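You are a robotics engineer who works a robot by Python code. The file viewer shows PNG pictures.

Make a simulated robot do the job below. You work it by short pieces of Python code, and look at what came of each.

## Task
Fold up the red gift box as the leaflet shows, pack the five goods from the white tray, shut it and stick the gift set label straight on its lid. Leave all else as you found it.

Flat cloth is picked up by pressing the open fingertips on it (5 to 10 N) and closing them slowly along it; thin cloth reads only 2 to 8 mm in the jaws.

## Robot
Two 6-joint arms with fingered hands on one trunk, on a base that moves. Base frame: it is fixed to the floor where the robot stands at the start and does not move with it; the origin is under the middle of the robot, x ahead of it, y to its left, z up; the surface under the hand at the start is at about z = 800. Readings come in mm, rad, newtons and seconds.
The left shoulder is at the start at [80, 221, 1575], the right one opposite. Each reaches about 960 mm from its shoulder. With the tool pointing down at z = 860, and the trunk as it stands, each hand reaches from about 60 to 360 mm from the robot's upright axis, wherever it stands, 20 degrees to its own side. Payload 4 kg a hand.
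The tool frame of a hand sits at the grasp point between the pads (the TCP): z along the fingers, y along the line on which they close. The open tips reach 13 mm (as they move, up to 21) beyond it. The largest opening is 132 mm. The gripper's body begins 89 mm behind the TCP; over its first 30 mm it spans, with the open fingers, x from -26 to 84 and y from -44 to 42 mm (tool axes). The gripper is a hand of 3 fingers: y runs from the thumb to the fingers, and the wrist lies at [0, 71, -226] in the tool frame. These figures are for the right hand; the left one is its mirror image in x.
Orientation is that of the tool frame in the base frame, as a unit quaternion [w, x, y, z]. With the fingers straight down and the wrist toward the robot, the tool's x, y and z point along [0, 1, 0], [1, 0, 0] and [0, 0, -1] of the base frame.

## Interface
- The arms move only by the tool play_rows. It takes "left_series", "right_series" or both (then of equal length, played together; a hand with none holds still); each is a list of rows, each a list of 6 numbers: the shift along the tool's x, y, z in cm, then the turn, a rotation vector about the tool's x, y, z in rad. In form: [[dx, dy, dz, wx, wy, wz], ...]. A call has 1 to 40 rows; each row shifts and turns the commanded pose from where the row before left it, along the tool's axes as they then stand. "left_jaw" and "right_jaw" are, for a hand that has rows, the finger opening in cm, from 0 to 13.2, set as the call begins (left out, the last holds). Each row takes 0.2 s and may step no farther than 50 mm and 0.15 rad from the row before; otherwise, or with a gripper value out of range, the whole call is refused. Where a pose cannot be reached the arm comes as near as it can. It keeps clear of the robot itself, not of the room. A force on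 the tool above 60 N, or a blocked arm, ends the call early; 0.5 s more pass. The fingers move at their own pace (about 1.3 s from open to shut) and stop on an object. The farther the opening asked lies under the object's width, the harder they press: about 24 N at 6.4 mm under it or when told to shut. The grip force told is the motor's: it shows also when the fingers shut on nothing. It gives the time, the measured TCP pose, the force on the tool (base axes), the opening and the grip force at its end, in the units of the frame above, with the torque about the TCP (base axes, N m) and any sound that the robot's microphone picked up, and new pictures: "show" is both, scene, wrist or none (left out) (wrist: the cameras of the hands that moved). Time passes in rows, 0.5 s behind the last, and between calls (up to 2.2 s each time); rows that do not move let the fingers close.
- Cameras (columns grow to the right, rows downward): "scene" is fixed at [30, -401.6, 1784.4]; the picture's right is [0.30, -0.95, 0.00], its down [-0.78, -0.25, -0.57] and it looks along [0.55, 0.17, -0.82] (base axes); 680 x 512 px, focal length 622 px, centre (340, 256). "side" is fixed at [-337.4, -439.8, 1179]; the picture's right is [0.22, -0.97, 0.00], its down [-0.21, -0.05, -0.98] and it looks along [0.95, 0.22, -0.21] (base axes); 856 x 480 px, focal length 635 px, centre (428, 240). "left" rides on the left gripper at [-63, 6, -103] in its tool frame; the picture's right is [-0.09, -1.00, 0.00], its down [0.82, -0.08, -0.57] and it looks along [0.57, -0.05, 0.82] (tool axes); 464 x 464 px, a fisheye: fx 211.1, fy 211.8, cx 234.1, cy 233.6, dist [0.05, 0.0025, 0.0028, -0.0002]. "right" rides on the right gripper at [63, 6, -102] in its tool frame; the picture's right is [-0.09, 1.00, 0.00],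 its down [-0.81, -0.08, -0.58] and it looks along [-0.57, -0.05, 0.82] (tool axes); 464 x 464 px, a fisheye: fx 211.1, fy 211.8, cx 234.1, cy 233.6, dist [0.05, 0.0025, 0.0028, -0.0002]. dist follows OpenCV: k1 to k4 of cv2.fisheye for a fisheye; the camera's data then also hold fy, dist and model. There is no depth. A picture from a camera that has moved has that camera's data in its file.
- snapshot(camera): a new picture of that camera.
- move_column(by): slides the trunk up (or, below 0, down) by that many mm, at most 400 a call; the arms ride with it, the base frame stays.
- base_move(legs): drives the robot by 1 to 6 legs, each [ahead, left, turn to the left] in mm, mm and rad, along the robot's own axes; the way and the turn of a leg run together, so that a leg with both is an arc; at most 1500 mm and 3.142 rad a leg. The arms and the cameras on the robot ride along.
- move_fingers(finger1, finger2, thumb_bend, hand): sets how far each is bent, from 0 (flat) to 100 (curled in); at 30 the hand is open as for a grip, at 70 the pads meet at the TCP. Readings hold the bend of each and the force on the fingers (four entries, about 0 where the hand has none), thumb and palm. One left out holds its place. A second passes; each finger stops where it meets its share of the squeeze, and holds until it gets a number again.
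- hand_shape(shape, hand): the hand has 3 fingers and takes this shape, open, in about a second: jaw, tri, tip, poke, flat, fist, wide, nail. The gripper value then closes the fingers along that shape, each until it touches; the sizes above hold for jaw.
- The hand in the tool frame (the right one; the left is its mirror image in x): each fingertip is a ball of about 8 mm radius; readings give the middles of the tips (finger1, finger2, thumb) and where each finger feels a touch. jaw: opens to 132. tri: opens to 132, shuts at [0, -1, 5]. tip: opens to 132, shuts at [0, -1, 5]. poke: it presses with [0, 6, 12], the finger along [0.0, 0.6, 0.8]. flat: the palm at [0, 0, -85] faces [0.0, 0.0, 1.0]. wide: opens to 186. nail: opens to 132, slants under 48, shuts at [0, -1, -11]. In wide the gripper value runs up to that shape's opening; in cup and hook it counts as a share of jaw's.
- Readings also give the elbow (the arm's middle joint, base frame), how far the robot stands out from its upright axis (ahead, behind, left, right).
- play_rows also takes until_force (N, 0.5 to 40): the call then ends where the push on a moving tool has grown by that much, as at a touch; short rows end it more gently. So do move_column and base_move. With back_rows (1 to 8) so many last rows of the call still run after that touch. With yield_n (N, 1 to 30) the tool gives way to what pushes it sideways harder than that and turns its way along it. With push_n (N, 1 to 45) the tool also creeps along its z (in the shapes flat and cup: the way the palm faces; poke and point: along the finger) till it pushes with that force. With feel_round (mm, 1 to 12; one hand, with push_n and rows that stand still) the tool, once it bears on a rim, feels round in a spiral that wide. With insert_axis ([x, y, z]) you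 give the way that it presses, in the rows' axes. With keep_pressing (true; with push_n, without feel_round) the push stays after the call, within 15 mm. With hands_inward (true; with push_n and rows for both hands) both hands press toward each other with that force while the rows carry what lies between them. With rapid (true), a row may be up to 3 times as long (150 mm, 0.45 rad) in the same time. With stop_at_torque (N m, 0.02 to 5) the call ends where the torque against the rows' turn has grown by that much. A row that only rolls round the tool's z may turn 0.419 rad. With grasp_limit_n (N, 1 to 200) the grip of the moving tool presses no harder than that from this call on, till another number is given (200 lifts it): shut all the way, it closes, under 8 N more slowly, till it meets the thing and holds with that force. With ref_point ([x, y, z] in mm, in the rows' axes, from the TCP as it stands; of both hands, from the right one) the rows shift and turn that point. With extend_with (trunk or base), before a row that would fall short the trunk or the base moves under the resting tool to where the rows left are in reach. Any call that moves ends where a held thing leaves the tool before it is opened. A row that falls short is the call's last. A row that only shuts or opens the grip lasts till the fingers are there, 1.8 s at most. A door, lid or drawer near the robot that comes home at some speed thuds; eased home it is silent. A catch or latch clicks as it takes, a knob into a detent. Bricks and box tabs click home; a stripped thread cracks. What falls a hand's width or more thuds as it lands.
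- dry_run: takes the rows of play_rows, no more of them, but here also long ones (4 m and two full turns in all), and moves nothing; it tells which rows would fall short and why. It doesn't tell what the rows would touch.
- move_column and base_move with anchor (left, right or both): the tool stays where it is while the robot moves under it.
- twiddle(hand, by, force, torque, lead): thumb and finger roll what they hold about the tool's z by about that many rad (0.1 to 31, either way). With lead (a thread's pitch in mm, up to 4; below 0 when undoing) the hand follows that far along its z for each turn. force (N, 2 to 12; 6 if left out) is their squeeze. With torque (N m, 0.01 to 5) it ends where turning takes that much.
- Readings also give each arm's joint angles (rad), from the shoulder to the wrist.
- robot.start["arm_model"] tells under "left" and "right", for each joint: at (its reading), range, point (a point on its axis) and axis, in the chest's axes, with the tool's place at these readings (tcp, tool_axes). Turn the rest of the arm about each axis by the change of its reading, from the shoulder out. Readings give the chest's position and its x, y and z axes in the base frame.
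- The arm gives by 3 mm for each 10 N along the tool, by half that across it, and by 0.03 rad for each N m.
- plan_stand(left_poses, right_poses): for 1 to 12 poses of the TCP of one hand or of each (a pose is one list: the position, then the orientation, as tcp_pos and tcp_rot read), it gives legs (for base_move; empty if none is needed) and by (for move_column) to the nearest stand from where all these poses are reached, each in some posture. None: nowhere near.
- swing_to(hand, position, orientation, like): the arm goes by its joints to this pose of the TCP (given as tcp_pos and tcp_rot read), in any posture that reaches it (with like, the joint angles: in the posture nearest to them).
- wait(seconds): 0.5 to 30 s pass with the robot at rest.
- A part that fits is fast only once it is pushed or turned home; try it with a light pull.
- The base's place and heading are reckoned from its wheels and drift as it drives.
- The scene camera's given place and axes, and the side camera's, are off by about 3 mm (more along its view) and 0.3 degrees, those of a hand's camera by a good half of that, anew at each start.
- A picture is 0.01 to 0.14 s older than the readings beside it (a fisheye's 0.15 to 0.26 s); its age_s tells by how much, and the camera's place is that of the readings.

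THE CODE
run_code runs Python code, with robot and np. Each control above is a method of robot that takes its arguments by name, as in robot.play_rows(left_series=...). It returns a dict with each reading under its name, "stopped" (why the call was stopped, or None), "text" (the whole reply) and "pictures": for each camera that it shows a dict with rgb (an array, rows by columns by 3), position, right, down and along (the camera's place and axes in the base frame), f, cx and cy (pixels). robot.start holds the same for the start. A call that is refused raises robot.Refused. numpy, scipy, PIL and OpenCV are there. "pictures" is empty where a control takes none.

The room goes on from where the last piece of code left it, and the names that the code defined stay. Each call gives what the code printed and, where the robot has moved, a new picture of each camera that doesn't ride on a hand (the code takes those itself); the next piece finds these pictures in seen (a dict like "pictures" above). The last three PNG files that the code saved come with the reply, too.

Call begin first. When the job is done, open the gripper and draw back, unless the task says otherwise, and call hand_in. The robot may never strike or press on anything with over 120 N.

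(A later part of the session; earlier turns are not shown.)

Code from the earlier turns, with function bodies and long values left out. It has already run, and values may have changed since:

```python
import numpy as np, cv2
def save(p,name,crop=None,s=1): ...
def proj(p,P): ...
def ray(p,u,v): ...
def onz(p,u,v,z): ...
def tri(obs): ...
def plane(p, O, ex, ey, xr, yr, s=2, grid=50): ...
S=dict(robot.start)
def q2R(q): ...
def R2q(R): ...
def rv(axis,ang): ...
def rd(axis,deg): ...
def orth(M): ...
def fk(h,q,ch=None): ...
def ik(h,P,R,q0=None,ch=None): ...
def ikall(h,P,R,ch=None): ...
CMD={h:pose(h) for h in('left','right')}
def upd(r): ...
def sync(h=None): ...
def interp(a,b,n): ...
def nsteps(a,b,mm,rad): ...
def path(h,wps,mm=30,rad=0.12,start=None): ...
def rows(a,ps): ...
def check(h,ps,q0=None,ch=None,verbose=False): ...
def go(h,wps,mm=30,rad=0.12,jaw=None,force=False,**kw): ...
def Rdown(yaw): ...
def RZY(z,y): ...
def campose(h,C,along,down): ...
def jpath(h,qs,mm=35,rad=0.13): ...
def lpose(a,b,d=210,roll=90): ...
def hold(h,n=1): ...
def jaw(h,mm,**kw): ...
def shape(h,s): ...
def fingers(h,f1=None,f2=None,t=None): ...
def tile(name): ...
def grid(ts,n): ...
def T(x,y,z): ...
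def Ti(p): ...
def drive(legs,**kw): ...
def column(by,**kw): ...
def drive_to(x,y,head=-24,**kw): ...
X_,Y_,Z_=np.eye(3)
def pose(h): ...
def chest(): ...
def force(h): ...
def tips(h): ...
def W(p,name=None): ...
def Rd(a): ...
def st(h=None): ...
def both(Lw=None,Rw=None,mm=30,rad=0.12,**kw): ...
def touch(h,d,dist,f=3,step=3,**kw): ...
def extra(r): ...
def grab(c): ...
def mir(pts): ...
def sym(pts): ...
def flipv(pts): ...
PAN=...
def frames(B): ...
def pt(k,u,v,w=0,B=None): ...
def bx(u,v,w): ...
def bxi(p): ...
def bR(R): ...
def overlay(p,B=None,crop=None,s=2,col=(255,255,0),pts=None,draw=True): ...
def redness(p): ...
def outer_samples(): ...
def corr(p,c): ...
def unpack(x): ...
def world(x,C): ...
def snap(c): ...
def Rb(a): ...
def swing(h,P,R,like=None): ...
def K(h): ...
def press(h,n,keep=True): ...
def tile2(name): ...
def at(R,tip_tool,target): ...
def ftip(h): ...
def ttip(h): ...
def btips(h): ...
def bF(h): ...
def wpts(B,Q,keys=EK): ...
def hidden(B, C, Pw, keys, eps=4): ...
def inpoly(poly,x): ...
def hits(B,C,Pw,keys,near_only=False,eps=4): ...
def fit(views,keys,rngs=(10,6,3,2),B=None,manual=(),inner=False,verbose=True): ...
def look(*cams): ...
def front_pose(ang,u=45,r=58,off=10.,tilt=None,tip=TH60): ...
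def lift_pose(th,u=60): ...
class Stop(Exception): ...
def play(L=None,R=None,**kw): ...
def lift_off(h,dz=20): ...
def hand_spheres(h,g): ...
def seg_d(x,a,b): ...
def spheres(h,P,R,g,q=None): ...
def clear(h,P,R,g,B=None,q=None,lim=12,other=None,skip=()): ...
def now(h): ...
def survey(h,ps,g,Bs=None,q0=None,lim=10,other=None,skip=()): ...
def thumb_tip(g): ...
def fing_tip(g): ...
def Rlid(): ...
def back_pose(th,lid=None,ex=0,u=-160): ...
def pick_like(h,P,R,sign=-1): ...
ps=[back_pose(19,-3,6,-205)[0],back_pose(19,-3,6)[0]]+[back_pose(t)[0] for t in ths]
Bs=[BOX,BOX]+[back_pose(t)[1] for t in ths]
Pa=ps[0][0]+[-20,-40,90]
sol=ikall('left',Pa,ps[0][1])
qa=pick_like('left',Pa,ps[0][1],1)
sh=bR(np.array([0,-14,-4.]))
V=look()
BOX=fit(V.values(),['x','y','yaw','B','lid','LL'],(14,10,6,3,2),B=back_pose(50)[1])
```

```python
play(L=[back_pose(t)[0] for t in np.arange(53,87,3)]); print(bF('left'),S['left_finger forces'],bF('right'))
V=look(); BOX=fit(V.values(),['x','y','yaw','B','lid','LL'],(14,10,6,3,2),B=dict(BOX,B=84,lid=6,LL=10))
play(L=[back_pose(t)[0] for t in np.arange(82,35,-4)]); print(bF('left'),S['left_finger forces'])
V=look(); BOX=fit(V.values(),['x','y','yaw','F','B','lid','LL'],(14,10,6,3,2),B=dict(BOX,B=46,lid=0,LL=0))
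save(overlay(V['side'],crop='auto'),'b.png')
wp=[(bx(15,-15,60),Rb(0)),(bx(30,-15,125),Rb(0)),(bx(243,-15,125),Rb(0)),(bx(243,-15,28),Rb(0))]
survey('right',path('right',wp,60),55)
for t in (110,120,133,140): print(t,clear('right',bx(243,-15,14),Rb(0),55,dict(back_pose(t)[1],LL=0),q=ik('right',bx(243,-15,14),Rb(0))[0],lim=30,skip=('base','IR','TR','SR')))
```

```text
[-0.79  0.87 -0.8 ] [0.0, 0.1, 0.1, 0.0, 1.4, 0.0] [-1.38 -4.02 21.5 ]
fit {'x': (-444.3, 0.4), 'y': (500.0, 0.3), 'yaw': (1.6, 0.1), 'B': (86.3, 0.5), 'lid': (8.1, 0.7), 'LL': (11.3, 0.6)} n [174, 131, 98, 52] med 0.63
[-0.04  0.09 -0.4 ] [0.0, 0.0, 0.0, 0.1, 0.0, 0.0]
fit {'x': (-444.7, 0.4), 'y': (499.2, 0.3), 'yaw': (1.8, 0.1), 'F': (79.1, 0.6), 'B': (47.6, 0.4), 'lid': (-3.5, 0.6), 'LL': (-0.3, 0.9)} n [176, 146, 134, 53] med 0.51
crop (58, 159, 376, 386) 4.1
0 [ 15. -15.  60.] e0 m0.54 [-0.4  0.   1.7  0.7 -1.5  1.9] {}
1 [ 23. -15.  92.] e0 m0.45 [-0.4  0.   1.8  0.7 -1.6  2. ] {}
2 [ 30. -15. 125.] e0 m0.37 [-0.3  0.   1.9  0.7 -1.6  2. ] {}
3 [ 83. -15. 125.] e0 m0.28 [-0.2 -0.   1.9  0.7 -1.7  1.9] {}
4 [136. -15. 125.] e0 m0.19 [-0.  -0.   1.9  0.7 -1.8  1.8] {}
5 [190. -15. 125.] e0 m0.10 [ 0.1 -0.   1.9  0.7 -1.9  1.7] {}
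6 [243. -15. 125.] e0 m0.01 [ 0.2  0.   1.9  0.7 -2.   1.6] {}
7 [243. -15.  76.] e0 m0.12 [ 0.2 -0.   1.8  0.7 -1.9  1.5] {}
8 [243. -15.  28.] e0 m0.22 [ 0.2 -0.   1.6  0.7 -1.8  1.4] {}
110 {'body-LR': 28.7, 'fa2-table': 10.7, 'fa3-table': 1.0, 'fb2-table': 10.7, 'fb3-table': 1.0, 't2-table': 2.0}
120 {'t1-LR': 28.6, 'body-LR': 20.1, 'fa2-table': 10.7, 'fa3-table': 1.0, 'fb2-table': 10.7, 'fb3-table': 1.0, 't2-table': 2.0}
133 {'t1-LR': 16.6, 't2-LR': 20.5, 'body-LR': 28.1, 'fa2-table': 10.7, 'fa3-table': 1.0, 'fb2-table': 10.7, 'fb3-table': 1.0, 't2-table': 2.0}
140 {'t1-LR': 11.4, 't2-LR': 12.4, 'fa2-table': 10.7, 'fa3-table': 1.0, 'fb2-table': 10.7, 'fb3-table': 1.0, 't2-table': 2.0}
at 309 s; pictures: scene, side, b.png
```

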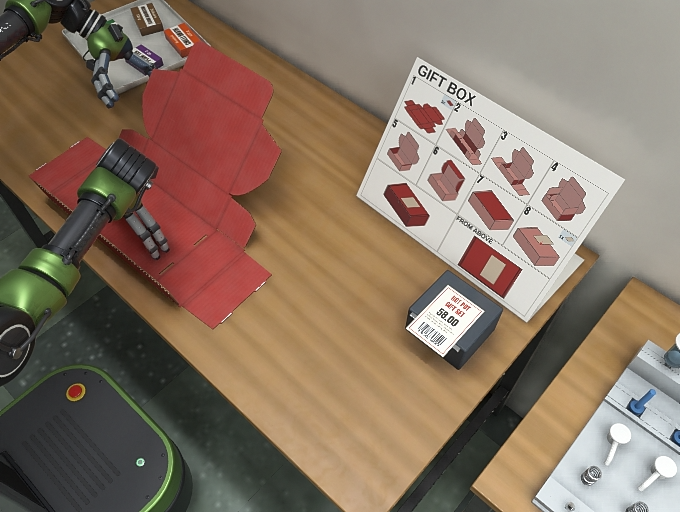

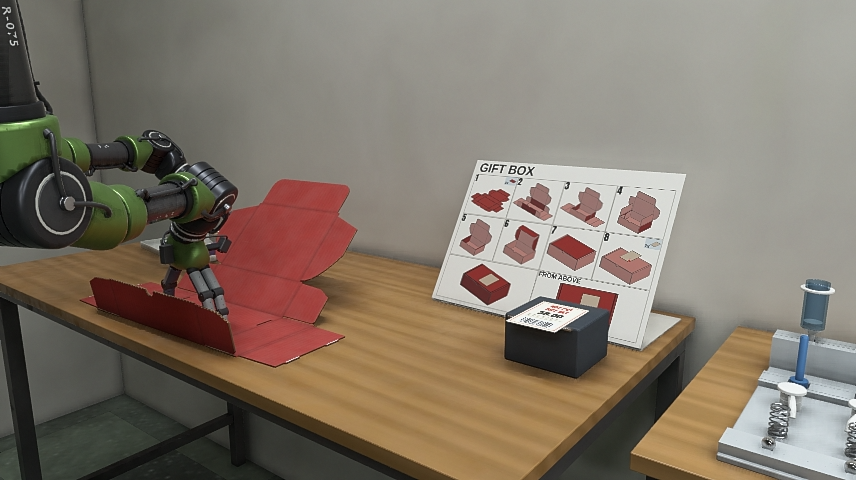

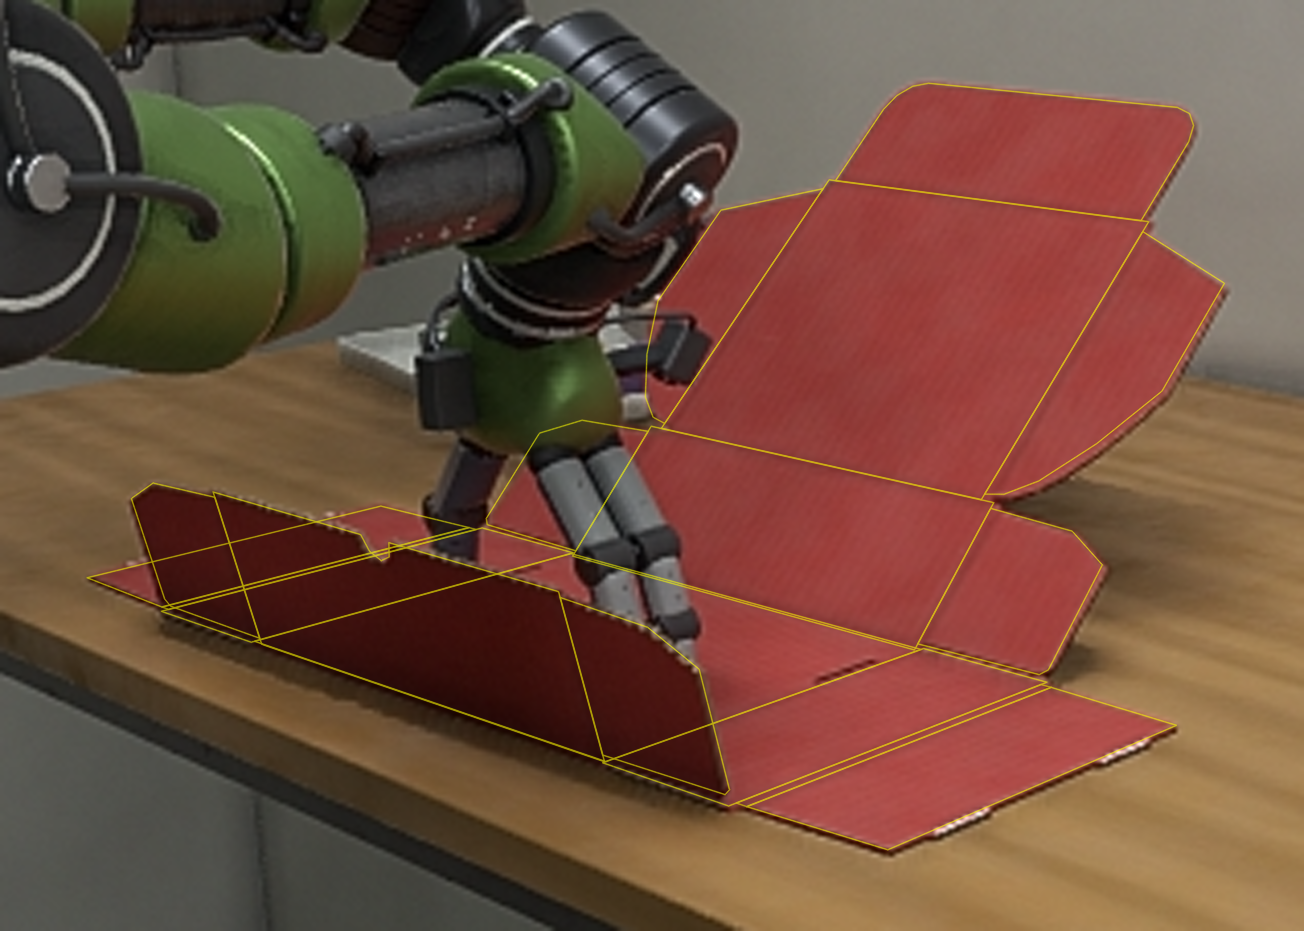

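```python
lift_off('right',20)
go('right',[(bx(243,-15,34),Rb(0)),(bx(243,-15,26),Rb(0))],jaw=55); play(R=hold('right',2)); touch('right',-Z_,20,3); press('right',26); st('right')
play(L=[back_pose(t)[0] for t in np.arange(42,111,4)]); print(bF('left'),S['left_finger forces'],bF('right'))
V=look(); BOX=fit(V.values(),['x','y','yaw','B','lid','LL'],(14,10,6,3,2),B=dict(BOX,B=110,lid=8,LL=11))
play(L=[back_pose(t)[0] for t in np.arange(113,132,3)]); print(bF('left'),S['left_finger forces'],bF('right'))
V=look(); BOX=fit(V.values(),['x','y','yaw','B','lid','LL'],(14,10,6,3,2),B=dict(BOX,B=131,lid=10,LL=12))
save(overlay(V['side'],crop='auto'),'a.png'); save(overlay(V['left'],s=2.5),'b.png')
```

```text
>> stopped in row 2 (right hand): the held thing left the tool; the commanded pose is now the measured one []
  >> stopped in row 5 (right hand): the force on the tool changed by as much as was asked; the commanded pose now lies on the row's line, as far along as the tool got []
right P [-201.1   492.48  816.7 ] dP [0. 0. 0.] dR 0.0 F [ 0.66 -5.18 26.4 ] gap 55.9 ff [9.0, 5.7, 0.0, 0.1, 12.1, 0.0] q [ 0.24 -0.02  0.    1.61  0.68 -1.76  1.36]
[-0.84  1.28 -0.6 ] [0.1, 0.0, 0.1, 0.0, 1.3, 0.0] [ 0.06 -3.86 26.3 ]
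fit {'x': (-443.8, 0.3), 'y': (500.7, 0.2), 'yaw': (1.5, 0.1), 'B': (112.4, 0.3), 'lid': (5.4, 0.4), 'LL': (8.5, 0.5)} n [236, 97, 125, 73] med 0.58
[0.29 0.34 0.1 ] [0.0, 0.1, 0.0, 0.0, 1.4, 0.0] [-0.06 -2.73 25.8 ]
fit {'x': (-443.9, 0.2), 'y': (499.3, 0.2), 'yaw': (1.8, 0.1), 'B': (131.4, 0.3), 'lid': (6.3, 0.4), 'LL': (6.5, 0.8)} n [175, 89, 104, 57] med 0.4
crop (59, 187, 364, 386) 4.3
at 322 s; pictures: scene, side, a.png, b.png
```

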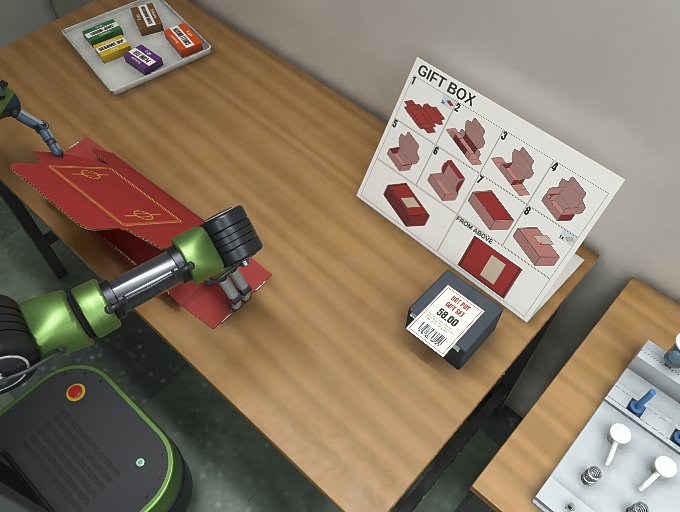

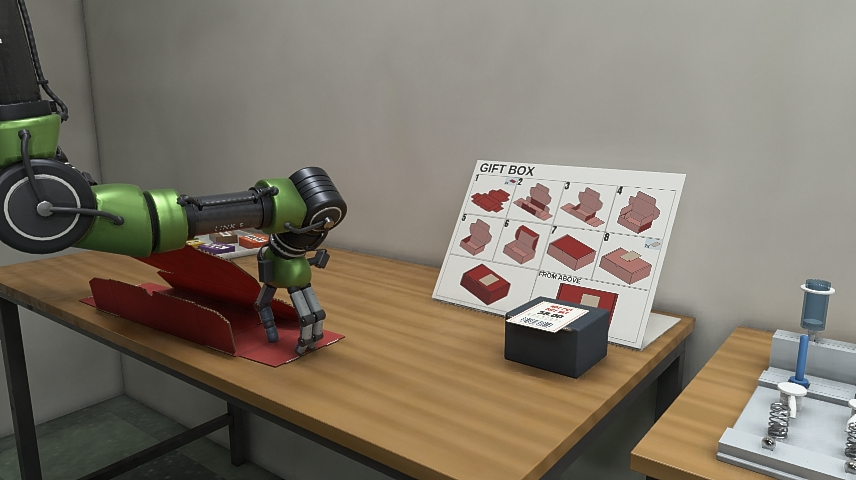

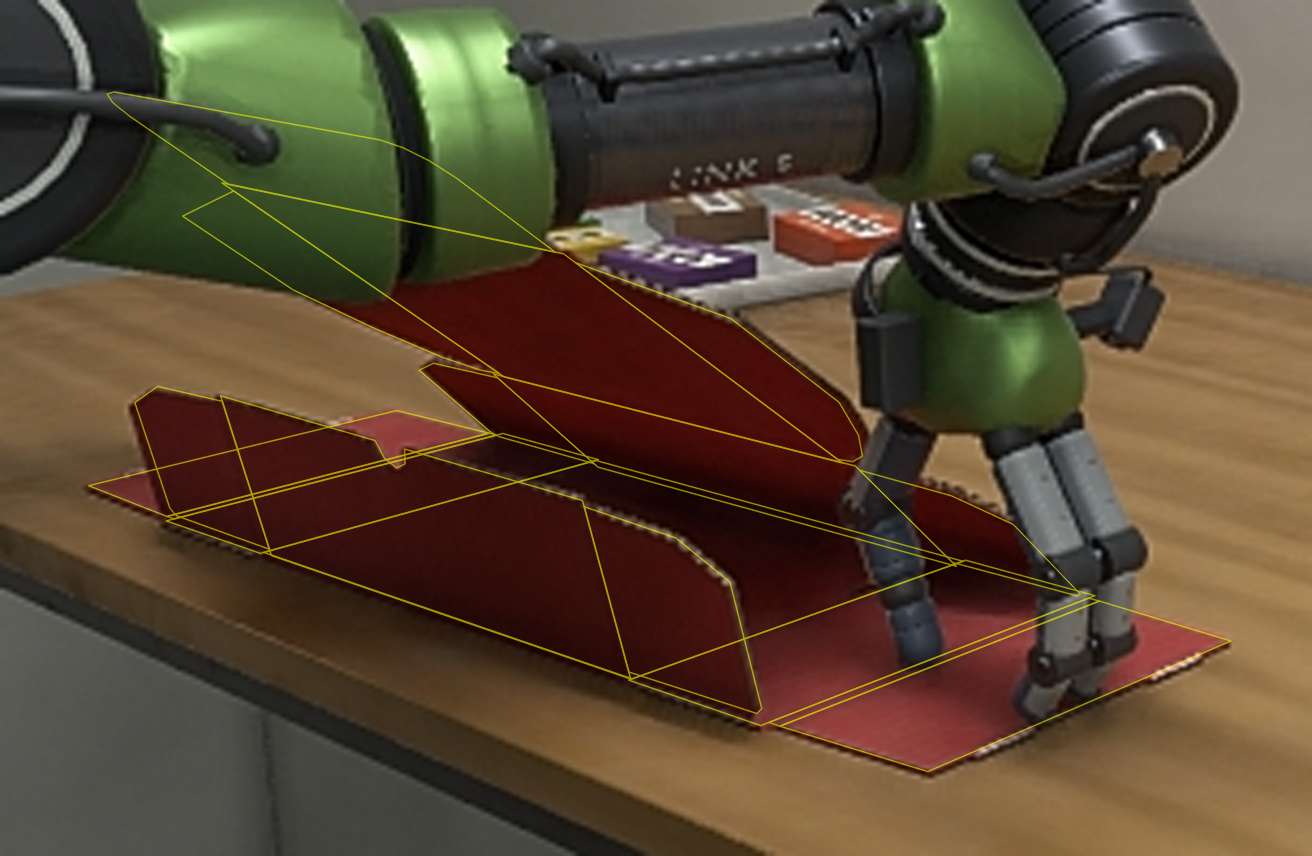

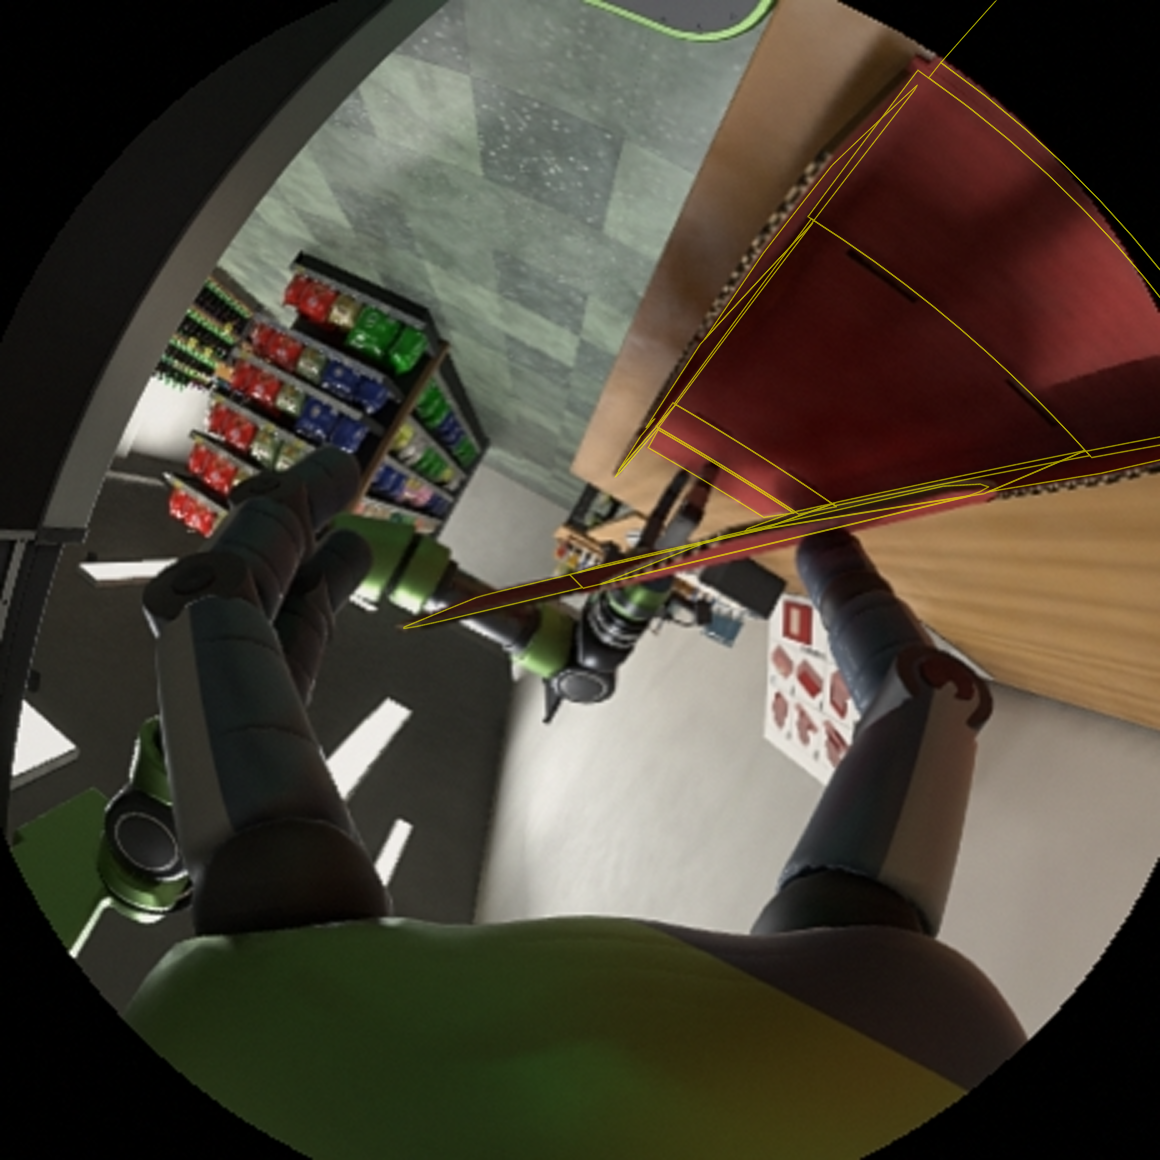

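```python
play(L=[back_pose(t)[0] for t in np.r_[133,134,134,np.arange(130,62,-4)]]); print(bF('left'),S['left_finger forces'])
V=look(); BOX=fit(V.values(),['x','y','yaw','F','B','lid','LL'],(14,10,6,3,2),B=dict(BOX,B=86,lid=0,LL=0))
upd(robot.wait(seconds=25))
V=look(); BOX=fit(V.values(),['x','y','yaw','F','B','lid','LL'],(10,6,3,2))
save(overlay(V['side'],crop='auto'),'a.png'); save(overlay(V['left'],s=2.5),'b.png')
```

```text
[0.2  0.84 0.8 ] [0.0, 0.0, 0.0, 0.0, 0.0, 0.0]
fit {'x': (-443.4, 0.3), 'y': (500.8, 0.2), 'yaw': (1.6, 0.1), 'F': (82.9, 0.6), 'B': (96.7, 0.6), 'lid': (-25.0, 0.9), 'LL': (19.9, 3.4)} n [86, 63, 148, 47] med 0.63
fit {'x': (-444.1, 0.3), 'y': (498.9, 0.1), 'yaw': (1.8, 0.0), 'F': (81.1, 0.6), 'B': (94.2, 0.4), 'lid': (-22.8, 0.8), 'LL': (20.2, 3.1)} n [88, 82, 151, 58] med 0.49
crop (58, 127, 364, 386) 4.2
at 352 s; pictures: scene, side, a.png, b.png
```

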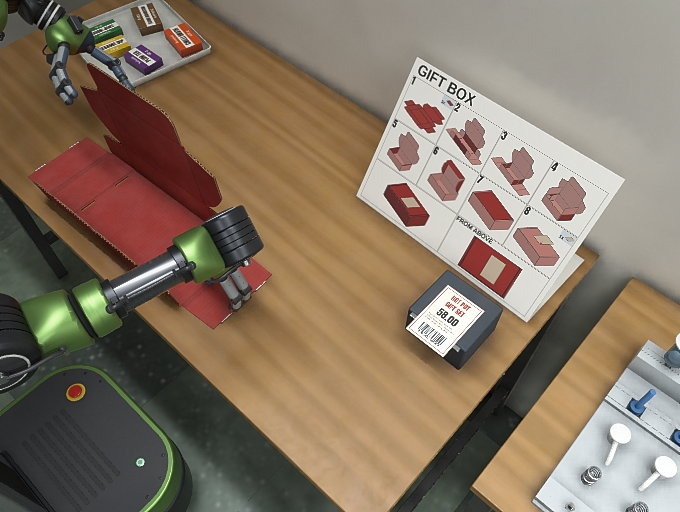

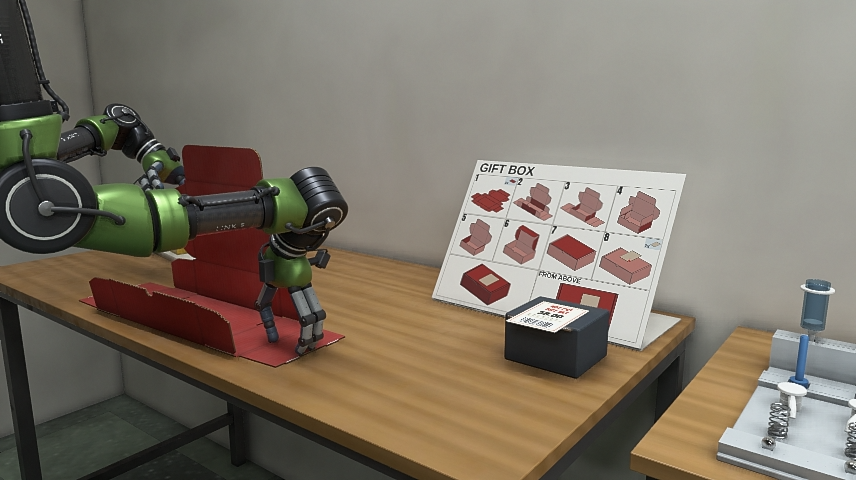

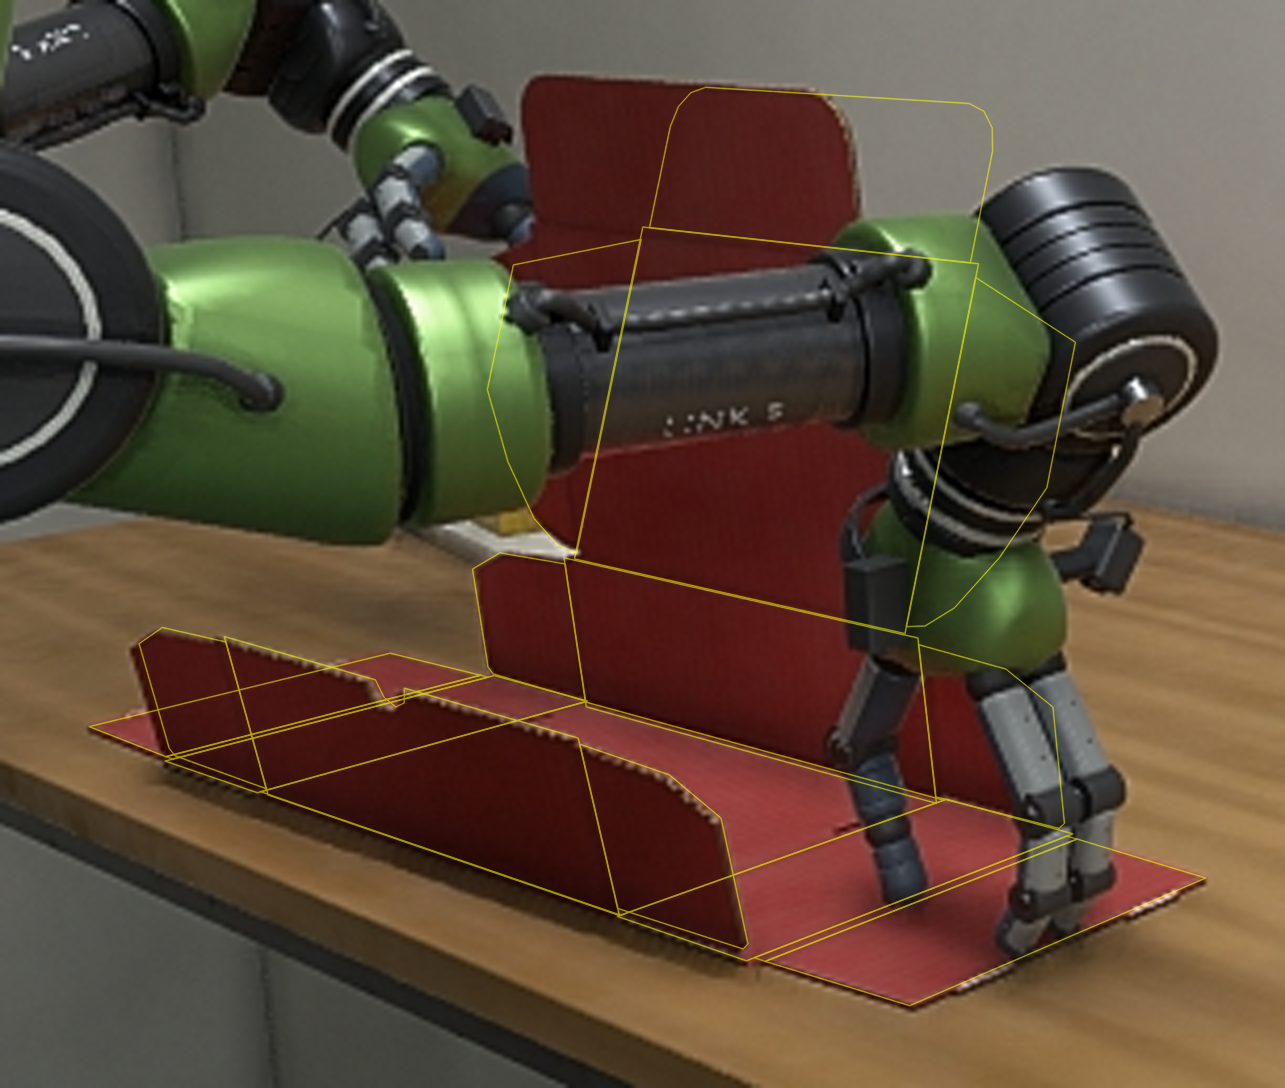

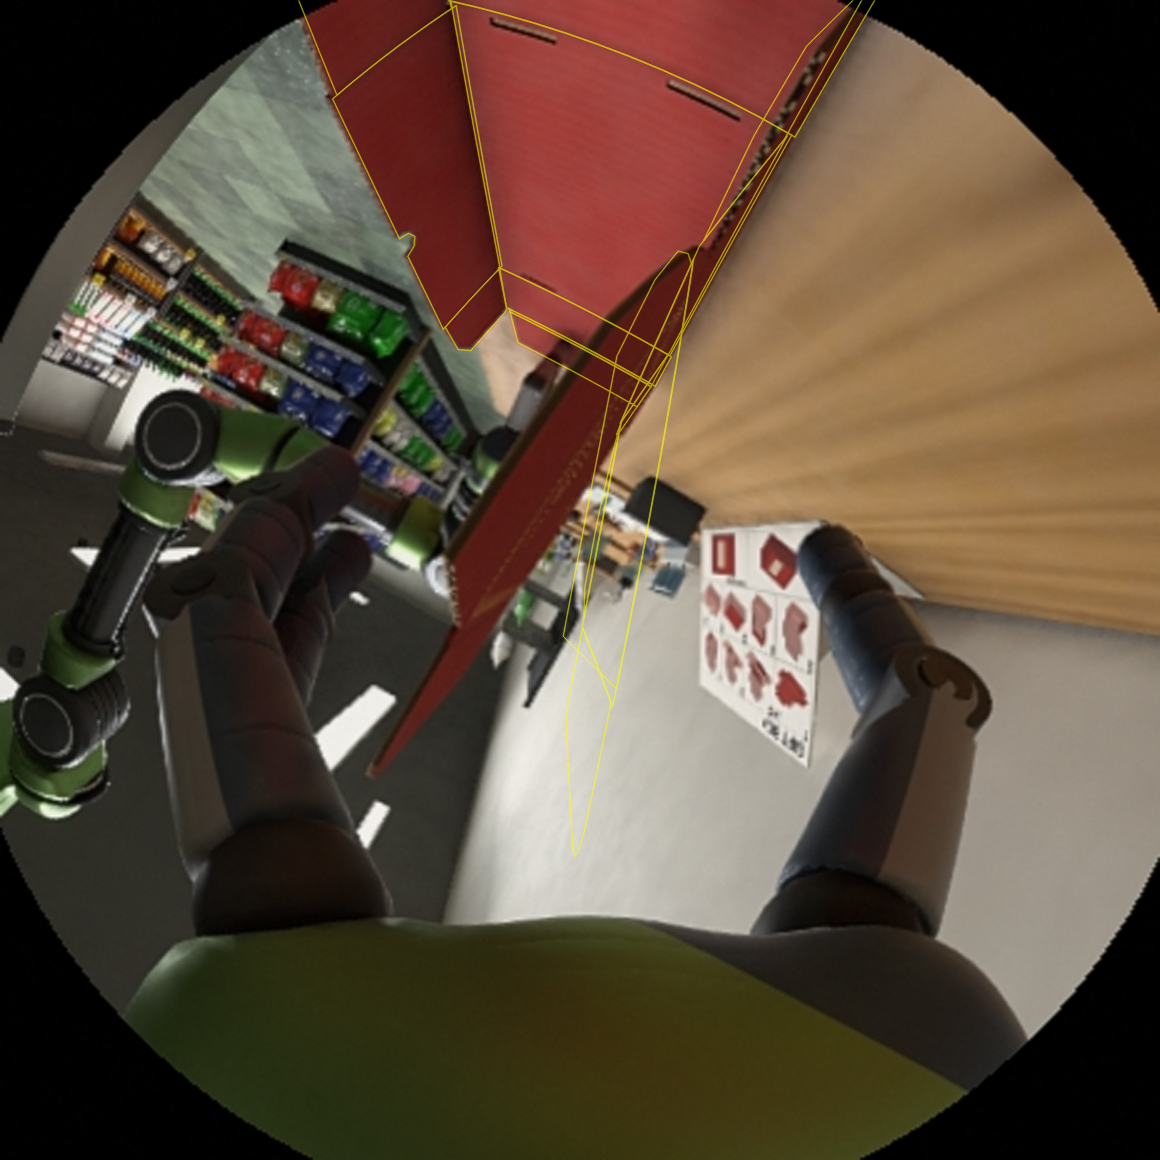

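```python
OUT={k:np.vstack([np.linspace(np.r_[o[i],0],np.r_[o[(i+1)%len(o)],0],max(2,int(np.linalg.norm(np.subtract(o[i],o[(i+1)%len(o)]))/25)),endpoint=False) for i in range(len(o))]) for k,o in((k,PAN[k][3]) for k in PAN)}
def silh(v,B,F=None):
    F=F or frames(B); m=np.zeros(v['rgb'].shape[:2],np.uint8)
    for k in PAN:
        uv=proj(v,OUT[k]@F[k][0].T+F[k][1])
        if np.isfinite(uv).all(): cv2.fillPoly(m,[np.int32(np.clip(uv,-3000,3000)*8)],1,shift=3)
    return m
def coarse(views,keys,B=None,span=1.,lam=0.35,rounds=3):
    B=dict(B or BOX); views=list(views)
    Wt=[np.where((redness(v)>0.22)&(v['rgb'][...,0]>30),1.,-lam)*(0.3 if v.get('model')=='fisheye' else 1) for v in views]
    def sc_(B):
        F=frames(B); return sum((silh(v,B,F)*w).sum() for v,w in zip(views,Wt))
    best=sc_(B)
    for r in range(rounds):
        for k in keys:
            stp={'x':4,'y':4,'yaw':1.2}.get(k,4)*span/(r+1); c=B[k]
            for d in np.arange(-5,6)*stp:
                s=sc_({**B,k:c+d})
                if s>best+3: best=s; B[k]=c+d
    print('coarse',{k:round(float(B[k]),1) for k in keys}); return B
BOX=coarse(V.values(),['B','lid'],dict(BOX,B=95,lid=0,LL=0)); BOX=fit(V.values(),['x','y','yaw','F','B','lid','LL','tuck'],(6,3,2))
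save(overlay(V['side'],crop='auto'),'a.png'); save(overlay(V['left'],s=2.5),'b.png')
```

```text
coarse {'B': 93.0, 'lid': 0.7}
fit {'x': (-443.9, 0.3), 'y': (498.9, 0.1), 'yaw': (1.8, 0.0), 'F': (81.3, 0.6), 'B': (92.3, 0.5), 'lid': (2.3, 0.7), 'LL': (1.4, 0.7), 'tuck': (1.1, 0.7)} n [164, 103, 273, 54] med 0.48
crop (58, 124, 364, 386) 4.2
at 352 s; pictures: a.png, b.png
```

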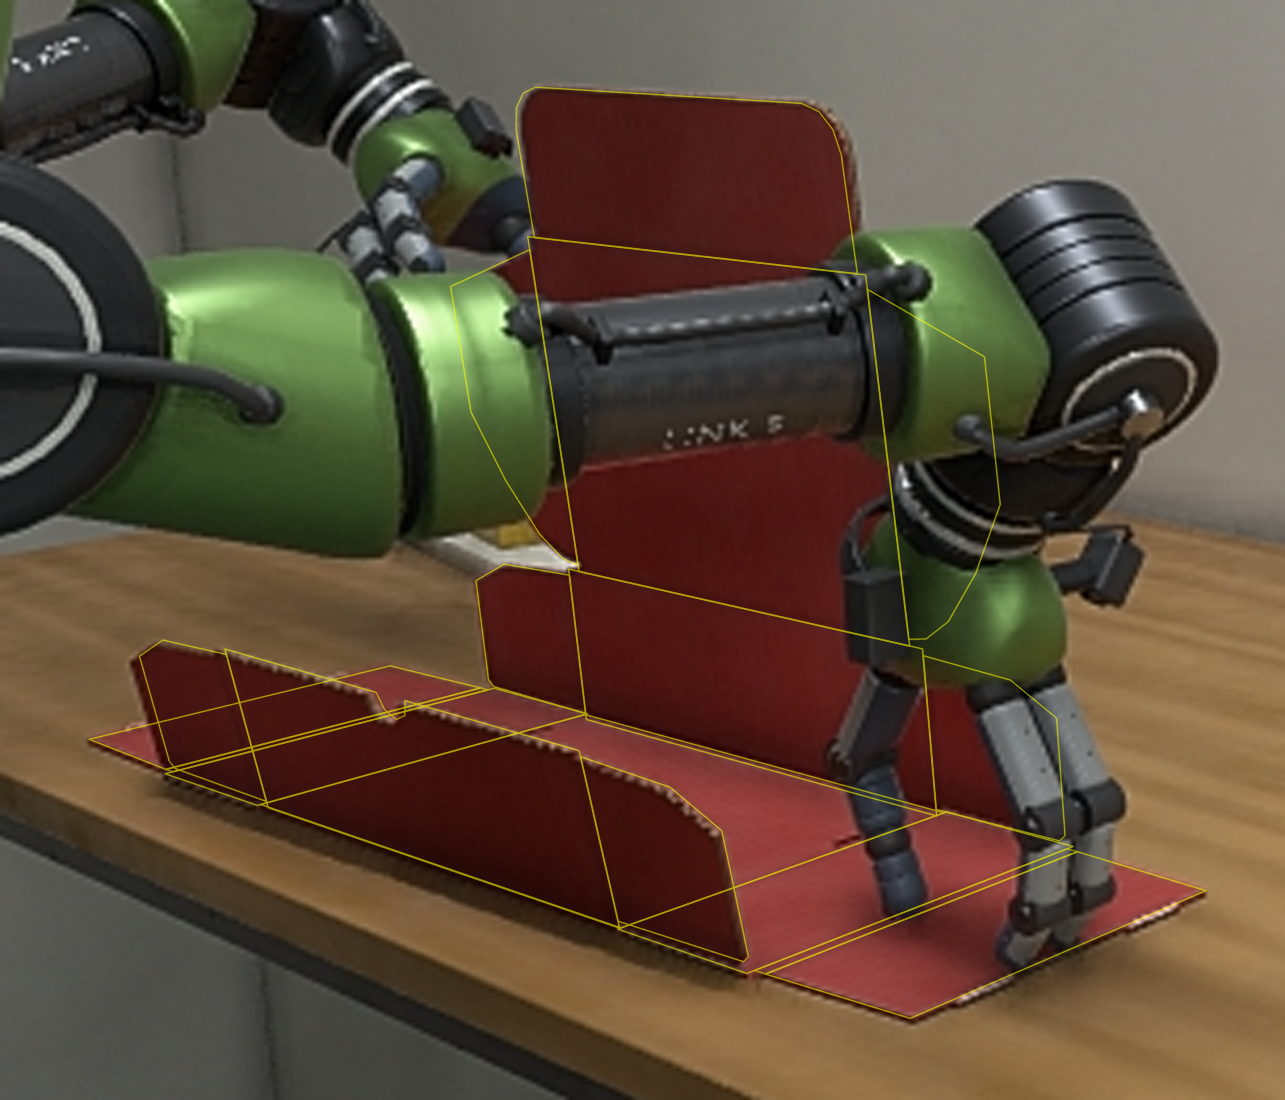

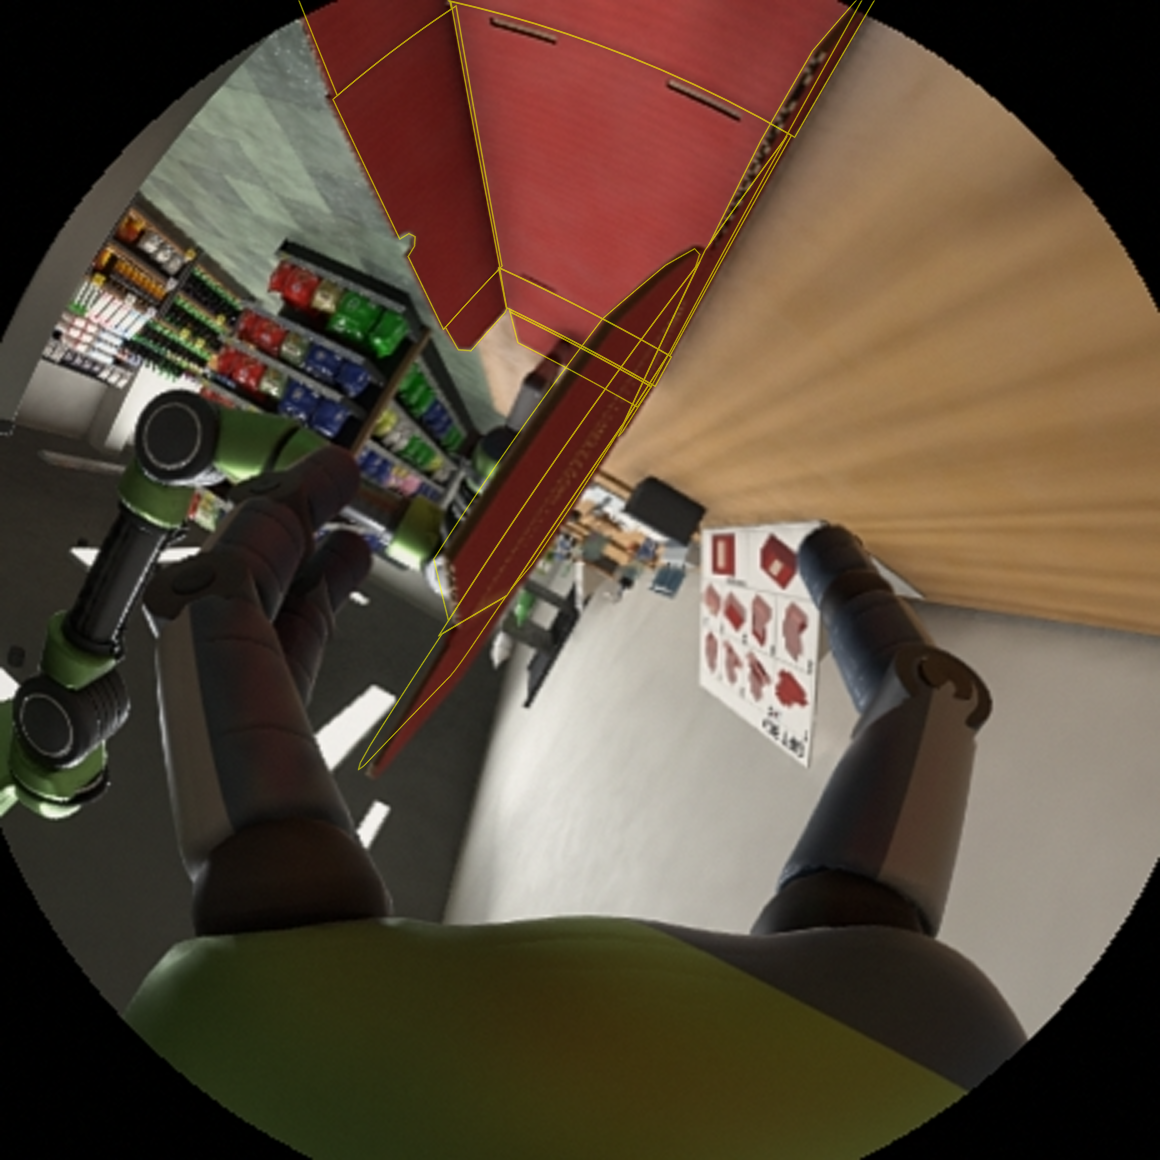

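```python
def pdist(k,B,C,r):
    Rk,t=frames(B)[k]; x=(C-t)@Rk; o=np.array(PAN[k][3],float)
    d2=np.min([seg_d(x[:,:2],o[i],o[(i+1)%len(o)]) for i in range(len(o))],0)*~inpoly(o,x[:,:2])
    return (np.hypot(d2,np.maximum(np.abs(x[:,2])-1.5,0))-r)
def push_pose(h,R,g,B,k,uv,ref,gap=0.,side=-1,only=None):
    n=frames(B)[k][0][:,2]*side; P=at(R,ref,pt(k,uv[0],uv[1],0,B))[0]
    names,C,r=spheres(h,np.zeros(3),R,g)
    m=np.array([(n_[:2] in only if only else n_[0] in 'ft') for n_ in names]); C=C[m]; r=r[m]
    d=70.
    for i in range(60):
        e=pdist(k,B,C+P+n*d,r).min()-gap
        if abs(e)<0.05: break
        d-=e
    return P+n*d,R
TIPC=np.array([0,0,5.])
RLf=bR(rd(X_,35)@Rd(180))
angs=[80,100,120,139]
Bs=[dict(BOX,F=a) for a in angs]
ps=[push_pose('left',RLf,8,B,'F',(-70,-81-55),TIPC) for B in Bs]
survey('left',ps,8,Bs,other=now('right'))
RLe=bR(rd(Y_,-42)@Rd(180)); print(RLe[:,2])
for k,sv in(('FL',-1),('BL',1)):
    Bs=[dict(BOX,F=88,**{k:a}) for a in (0,20,45,70,90,115,140)]
    ps=[push_pose('left',RLe,8,B,k,(-122-55,sv*(81+30)),TIPC) for B in Bs]
    survey('left',ps,8,Bs,other=now('right'))
```

```text
0 [ -70. -113.   56.] e0 m0.16 [-0.6 -0.6  2.1 -2.7  0.6 -1.4] {'fb2-F': 1.6, 'fb3-F': -0.0}
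1 [-70. -92.  63.] e0 m0.21 [-0.5 -0.6  2.1 -2.6  0.7 -1.5] {'fb2-F': 4.0, 'fb3-F': 0.0, 't2-F': 9.2}
2 [-70. -69.  61.] e0 m0.26 [-0.5 -0.5  2.  -2.6  0.7 -1.6] {'fb2-F': 5.7, 'fb3-F': -0.0, 't2-F': 6.0}
3 [-70. -49.  50.] e0 m0.31 [-0.4 -0.5  2.  -2.6  0.8 -1.6] {'fa2-F': 9.0, 'fa3-F': 2.5, 'fb2-F': 6.5, 'fb3-F': -0.0, 't2-F': 2.2}
[ 0.67  0.02 -0.74]
0 [-180. -105.   34.] e9 m0.00 [ 0.6 -0.2  1.5 -1.9  2.  -1.9] {'fb2-FL': 0.0, 'fb3-FL': 1.0}
1 [-183.  -80.   35.] e3 m0.00 [ 0.5 -0.1  1.4 -1.9  2.  -1.9] {'fb2-FL': 3.8, 'fb3-FL': -0.0, 't2-FL': 2.9, 'fb2-SL': 8.7, 'fb3-SL': 9.7, 'fb2-TL': 8.4, 'fb3-TL': 9.4, 'fb2-IL': 8.7, 'fb3-IL': 9.7}
2 [-176.  -55.   36.] e0 m0.03 [ 0.5 -0.1  1.4 -1.8  2.  -1.9] {'fb3-FL': 5.3, 't2-FL': 0.0, 'fa2-SL': 9.3, 'fb2-SL': 9.3, 'fa2-TL': 9.7, 'fb2-TL': 9.7}
3 [-161.  -37.   37.] e0 m0.09 [ 0.4 -0.   1.4 -1.8  1.9 -1.9] {'t2-FL': -0.0, 'fa2-SL': 10.0, 'fb2-SL': 10.0}
4 [-144.  -27.   37.] e0 m0.14 [ 0.4 -0.   1.4 -1.8  1.9 -1.9] {'t2-FL': -0.0}
5 [-118.  -25.   37.] e0 m0.21 [ 0.3 -0.   1.4 -1.8  1.8 -1.8] {'t2-FL': 0.0}
6 [-93. -35.  37.] e0 m0.27 [ 0.2 -0.1  1.4 -1.8  1.7 -1.8] {'fa2-base': 10.0, 'fb2-base': 10.0, 'fa2-FL': 9.5, 'fa3-FL': 1.9, 't2-FL': -0.0}
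0 [-180.  104.   36.] e0 m0.20 [ 0.4  0.4  0.8 -1.8  1.8 -2. ] {'fa2-BL': 0.0, 'fa3-BL': 1.0}
1 [-183.   78.   35.] e0 m0.17 [ 0.4  0.3  0.9 -1.8  1.8 -2. ] {'fa2-BL': 3.8, 'fa3-BL': 0.0, 't2-BL': 5.8, 'fa2-SL': 8.6, 'fa3-SL': 9.6, 'fa2-TL': 8.3, 'fa3-TL': 9.3, 'fa2-IL': 8.5, 'fa3-IL': 9.5}
2 [-175.   52.   34.] e0 m0.15 [ 0.4  0.2  1.  -1.8  1.9 -1.9] {'fa3-BL': 3.7, 't2-BL': -0.0, 'fa2-SL': 7.2, 'fa3-SL': 8.2, 'fb2-SL': 7.2, 'fb3-SL': 8.2, 'fa2-TL': 7.8, 'fa3-TL': 8.8, 'fb2-TL': 7.8, 'fb3-TL': 8.8}
3 [-161.   34.   33.] e0 m0.17 [ 0.4  0.2  1.1 -1.8  1.8 -1.9] {'t2-BL': 0.0, 'fa2-SL': 6.5, 'fa3-SL': 7.5, 'fb2-SL': 6.5, 'fb3-SL': 7.5, 'fa2-table': 9.5, 'fb2-table': 9.5}
4 [-144.   25.   33.] e0 m0.19 [ 0.3  0.1  1.2 -1.8  1.8 -1.9] {'t2-BL': -0.0, 'fa2-SL': 6.1, 'fa3-SL': 7.1, 'fb2-SL': 6.1, 'fb3-SL': 7.1, 'fa2-table': 9.1, 'fb2-table': 9.1}
5 [-118.   22.   33.] e0 m0.25 [ 0.3  0.1  1.2 -1.8  1.8 -1.9] {'fa3-base': 9.7, 'fb3-base': 9.7, 't2-BL': 0.0, 'fa2-SL': 6.0, 'fa3-SL': 7.0, 'fb2-SL': 6.0, 'fb3-SL': 7.0, 'fa2-table': 9.0, 'fb2-table': 9.0}
6 [-94.  32.  33.] e0 m0.31 [ 0.2  0.1  1.2 -1.8  1.7 -1.9] {'fa2-base': 6.4, 'fa3-base': 7.4, 'fb2-base': 6.4, 'fb3-base': 7.4, 'fb3-BL': 3.8, 't2-BL': 0.0, 'body-LL': 1.6, 'cam-LL': 4.8, 'fa2-SL': 9.5, 'fb2-SL': 9.5, 'fa2-table': 9.4, 'fb2-table': 9.4}
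at 352 s; pictures: none, as the robot has not moved
```

```python
def ear_path(h,k,angs,B0=None,gap0=8):
    s=-1 if h=='left' else 1; sv=1 if k[0]=='B' else -1; ps=[];Bs=[]
    for a in angs:
        if sv>0: yaw=np.interp(a,[30,110],[0,25]); tilt=np.interp(a,[0,90],[42,36])
        else: yaw=10; tilt=25
        R=bR(rd(Z_,-s*yaw)@rd(Y_,s*tilt)@Rd(180 if s<0 else 0))
        B=dict(B0 or BOX,**{k:max(a,0)}); r=np.interp(a,[0,60],[58,48])
        ps.append(push_pose(h,R,8,B,k,(s*(122+r),sv*(81+33)),TIPC,gap=gap0 if a<0 else 0)); Bs.append(B)
    return ps,Bs
for k,B0 in(('BL',dict(BOX,F=88)),('FL',dict(BOX,F=88,BL=95))):
    ps,Bs=ear_path('left',k,(-1,0,20,45,70,90,115,140),B0); survey('left',ps,8,Bs,other=now('right'),lim=6)
# leave the lid flap, then the front wall
go('left',[(CMD['left'][0]+bR(np.array([-70,0,0])),None)])
pf=[push_pose('left',RLf,8,dict(BOX,F=a),'F',(-70,-81-55),TIPC) for a in np.r_[70,80,90,100,110,120,126,131,135,138,138,138]]
wp=[(bx(-250,-120,170),RLf),(pf[0][0]+bR(np.array([0,-15,50])),RLf),pf[0]]
survey('left',path('left',wp,70,0.4),8)
```

```text
0 [-183.  111.   39.] e0 m0.20 [ 0.4  0.4  0.7 -1.8  1.8 -2. ] {}
1 [-183.  102.   39.] e0 m0.19 [ 0.4  0.4  0.8 -1.8  1.8 -2. ] {'fa2-BL': 0.0, 'fa3-BL': 0.5}
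2 [-183.   78.   38.] e0 m0.17 [ 0.4  0.3  0.9 -1.8  1.8 -1.9] {'fa2-BL': 3.7, 'fa3-BL': 0.0, 't2-BL': 5.7}
3 [-172.   55.   37.] e0 m0.24 [ 0.4  0.2  1.2 -1.8  1.8 -1.9] {'fa3-BL': 2.8, 't2-BL': -0.0}
4 [-159.   40.   37.] e0 m0.38 [ 0.4  0.   1.3 -1.8  1.6 -1.8] {'t2-BL': 0.0}
5 [-146.   31.   37.] e0 m0.52 [ 0.3 -0.1  1.5 -1.8  1.5 -1.7] {'t2-BL': -0.0}
6 [-124.   26.   36.] e0 m0.69 [ 0.3 -0.1  1.5 -1.8  1.3 -1.7] {'t2-BL': 0.0}
7 [-102.   31.   37.] e0 m0.76 [ 0.2 -0.1  1.5 -1.8  1.2 -1.7] {'t2-BL': 0.0}
0 [-182. -110.   38.] e0 m0.22 [ 0.5 -0.3  1.8 -2.   1.8 -1.8] {}
1 [-182. -102.   38.] e0 m0.23 [ 0.5 -0.3  1.8 -2.   1.8 -1.8] {'fb2-FL': 3.3, 'fb3-FL': 0.0, 't2-FL': 3.3}
2 [-183.  -84.   39.] e0 m0.25 [ 0.5 -0.3  1.8 -2.   1.8 -1.7] {'t2-FL': 0.0}
3 [-179.  -66.   40.] e0 m0.28 [ 0.4 -0.2  1.7 -2.   1.7 -1.7] {'t2-FL': 0.0}
4 [-169.  -48.   40.] e0 m0.33 [ 0.4 -0.2  1.7 -2.   1.7 -1.7] {'t2-FL': 0.0}
5 [-154.  -35.   41.] e0 m0.38 [ 0.3 -0.2  1.7 -2.   1.6 -1.7] {'t2-FL': 0.0}
6 [-126.  -29.   41.] e0 m0.46 [ 0.2 -0.2  1.7 -2.   1.5 -1.6] {'t2-FL': -0.0}
7 [-99. -37.  41.] e0 m0.54 [ 0.1 -0.2  1.7 -2.   1.5 -1.6] {'fa3-FL': 4.0, 't2-FL': 0.0}
0 [-236.   56.  185.] e0 m0.37 [ 0.4  0.2  1.7 -2.3  1.6 -0.1] {}
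1 [-239.   21.  182.] e0 m0.33 [ 0.4  0.1  1.9 -2.3  1.7 -0.4] {}
2 [-242.  -14.  179.] e0 m0.31 [ 0.4 -0.1  2.1 -2.3  1.7 -0.7] {}
3 [-244.  -50.  176.] e0 m0.31 [ 0.4 -0.3  2.3 -2.3  1.7 -1.1] {}
4 [-247.  -85.  173.] e0 m0.19 [ 0.5 -0.5  2.4 -2.3  1.7 -1.7] {}
5 [-250. -120.  170.] e0 m0.15 [ 0.7 -0.7  2.4 -2.2  1.8 -2.3] {}
6 [-190. -126.  147.] e0 m0.18 [ 0.3 -0.8  2.4 -2.3  1.4 -2.2] {}
7 [-130. -132.  123.] e0 m0.25 [-0.3 -0.8  2.3 -2.5  0.9 -1.8] {}
8 [ -70. -137.  100.] e1 m0.00 [-0.7 -0.7  2.2 -2.9  0.7 -1.2] {}
9 [ -70. -122.   50.] e0 m0.13 [-0.7 -0.6  2.  -2.7  0.6 -1.4] {}
at 353 s; pictures: scene, side
```

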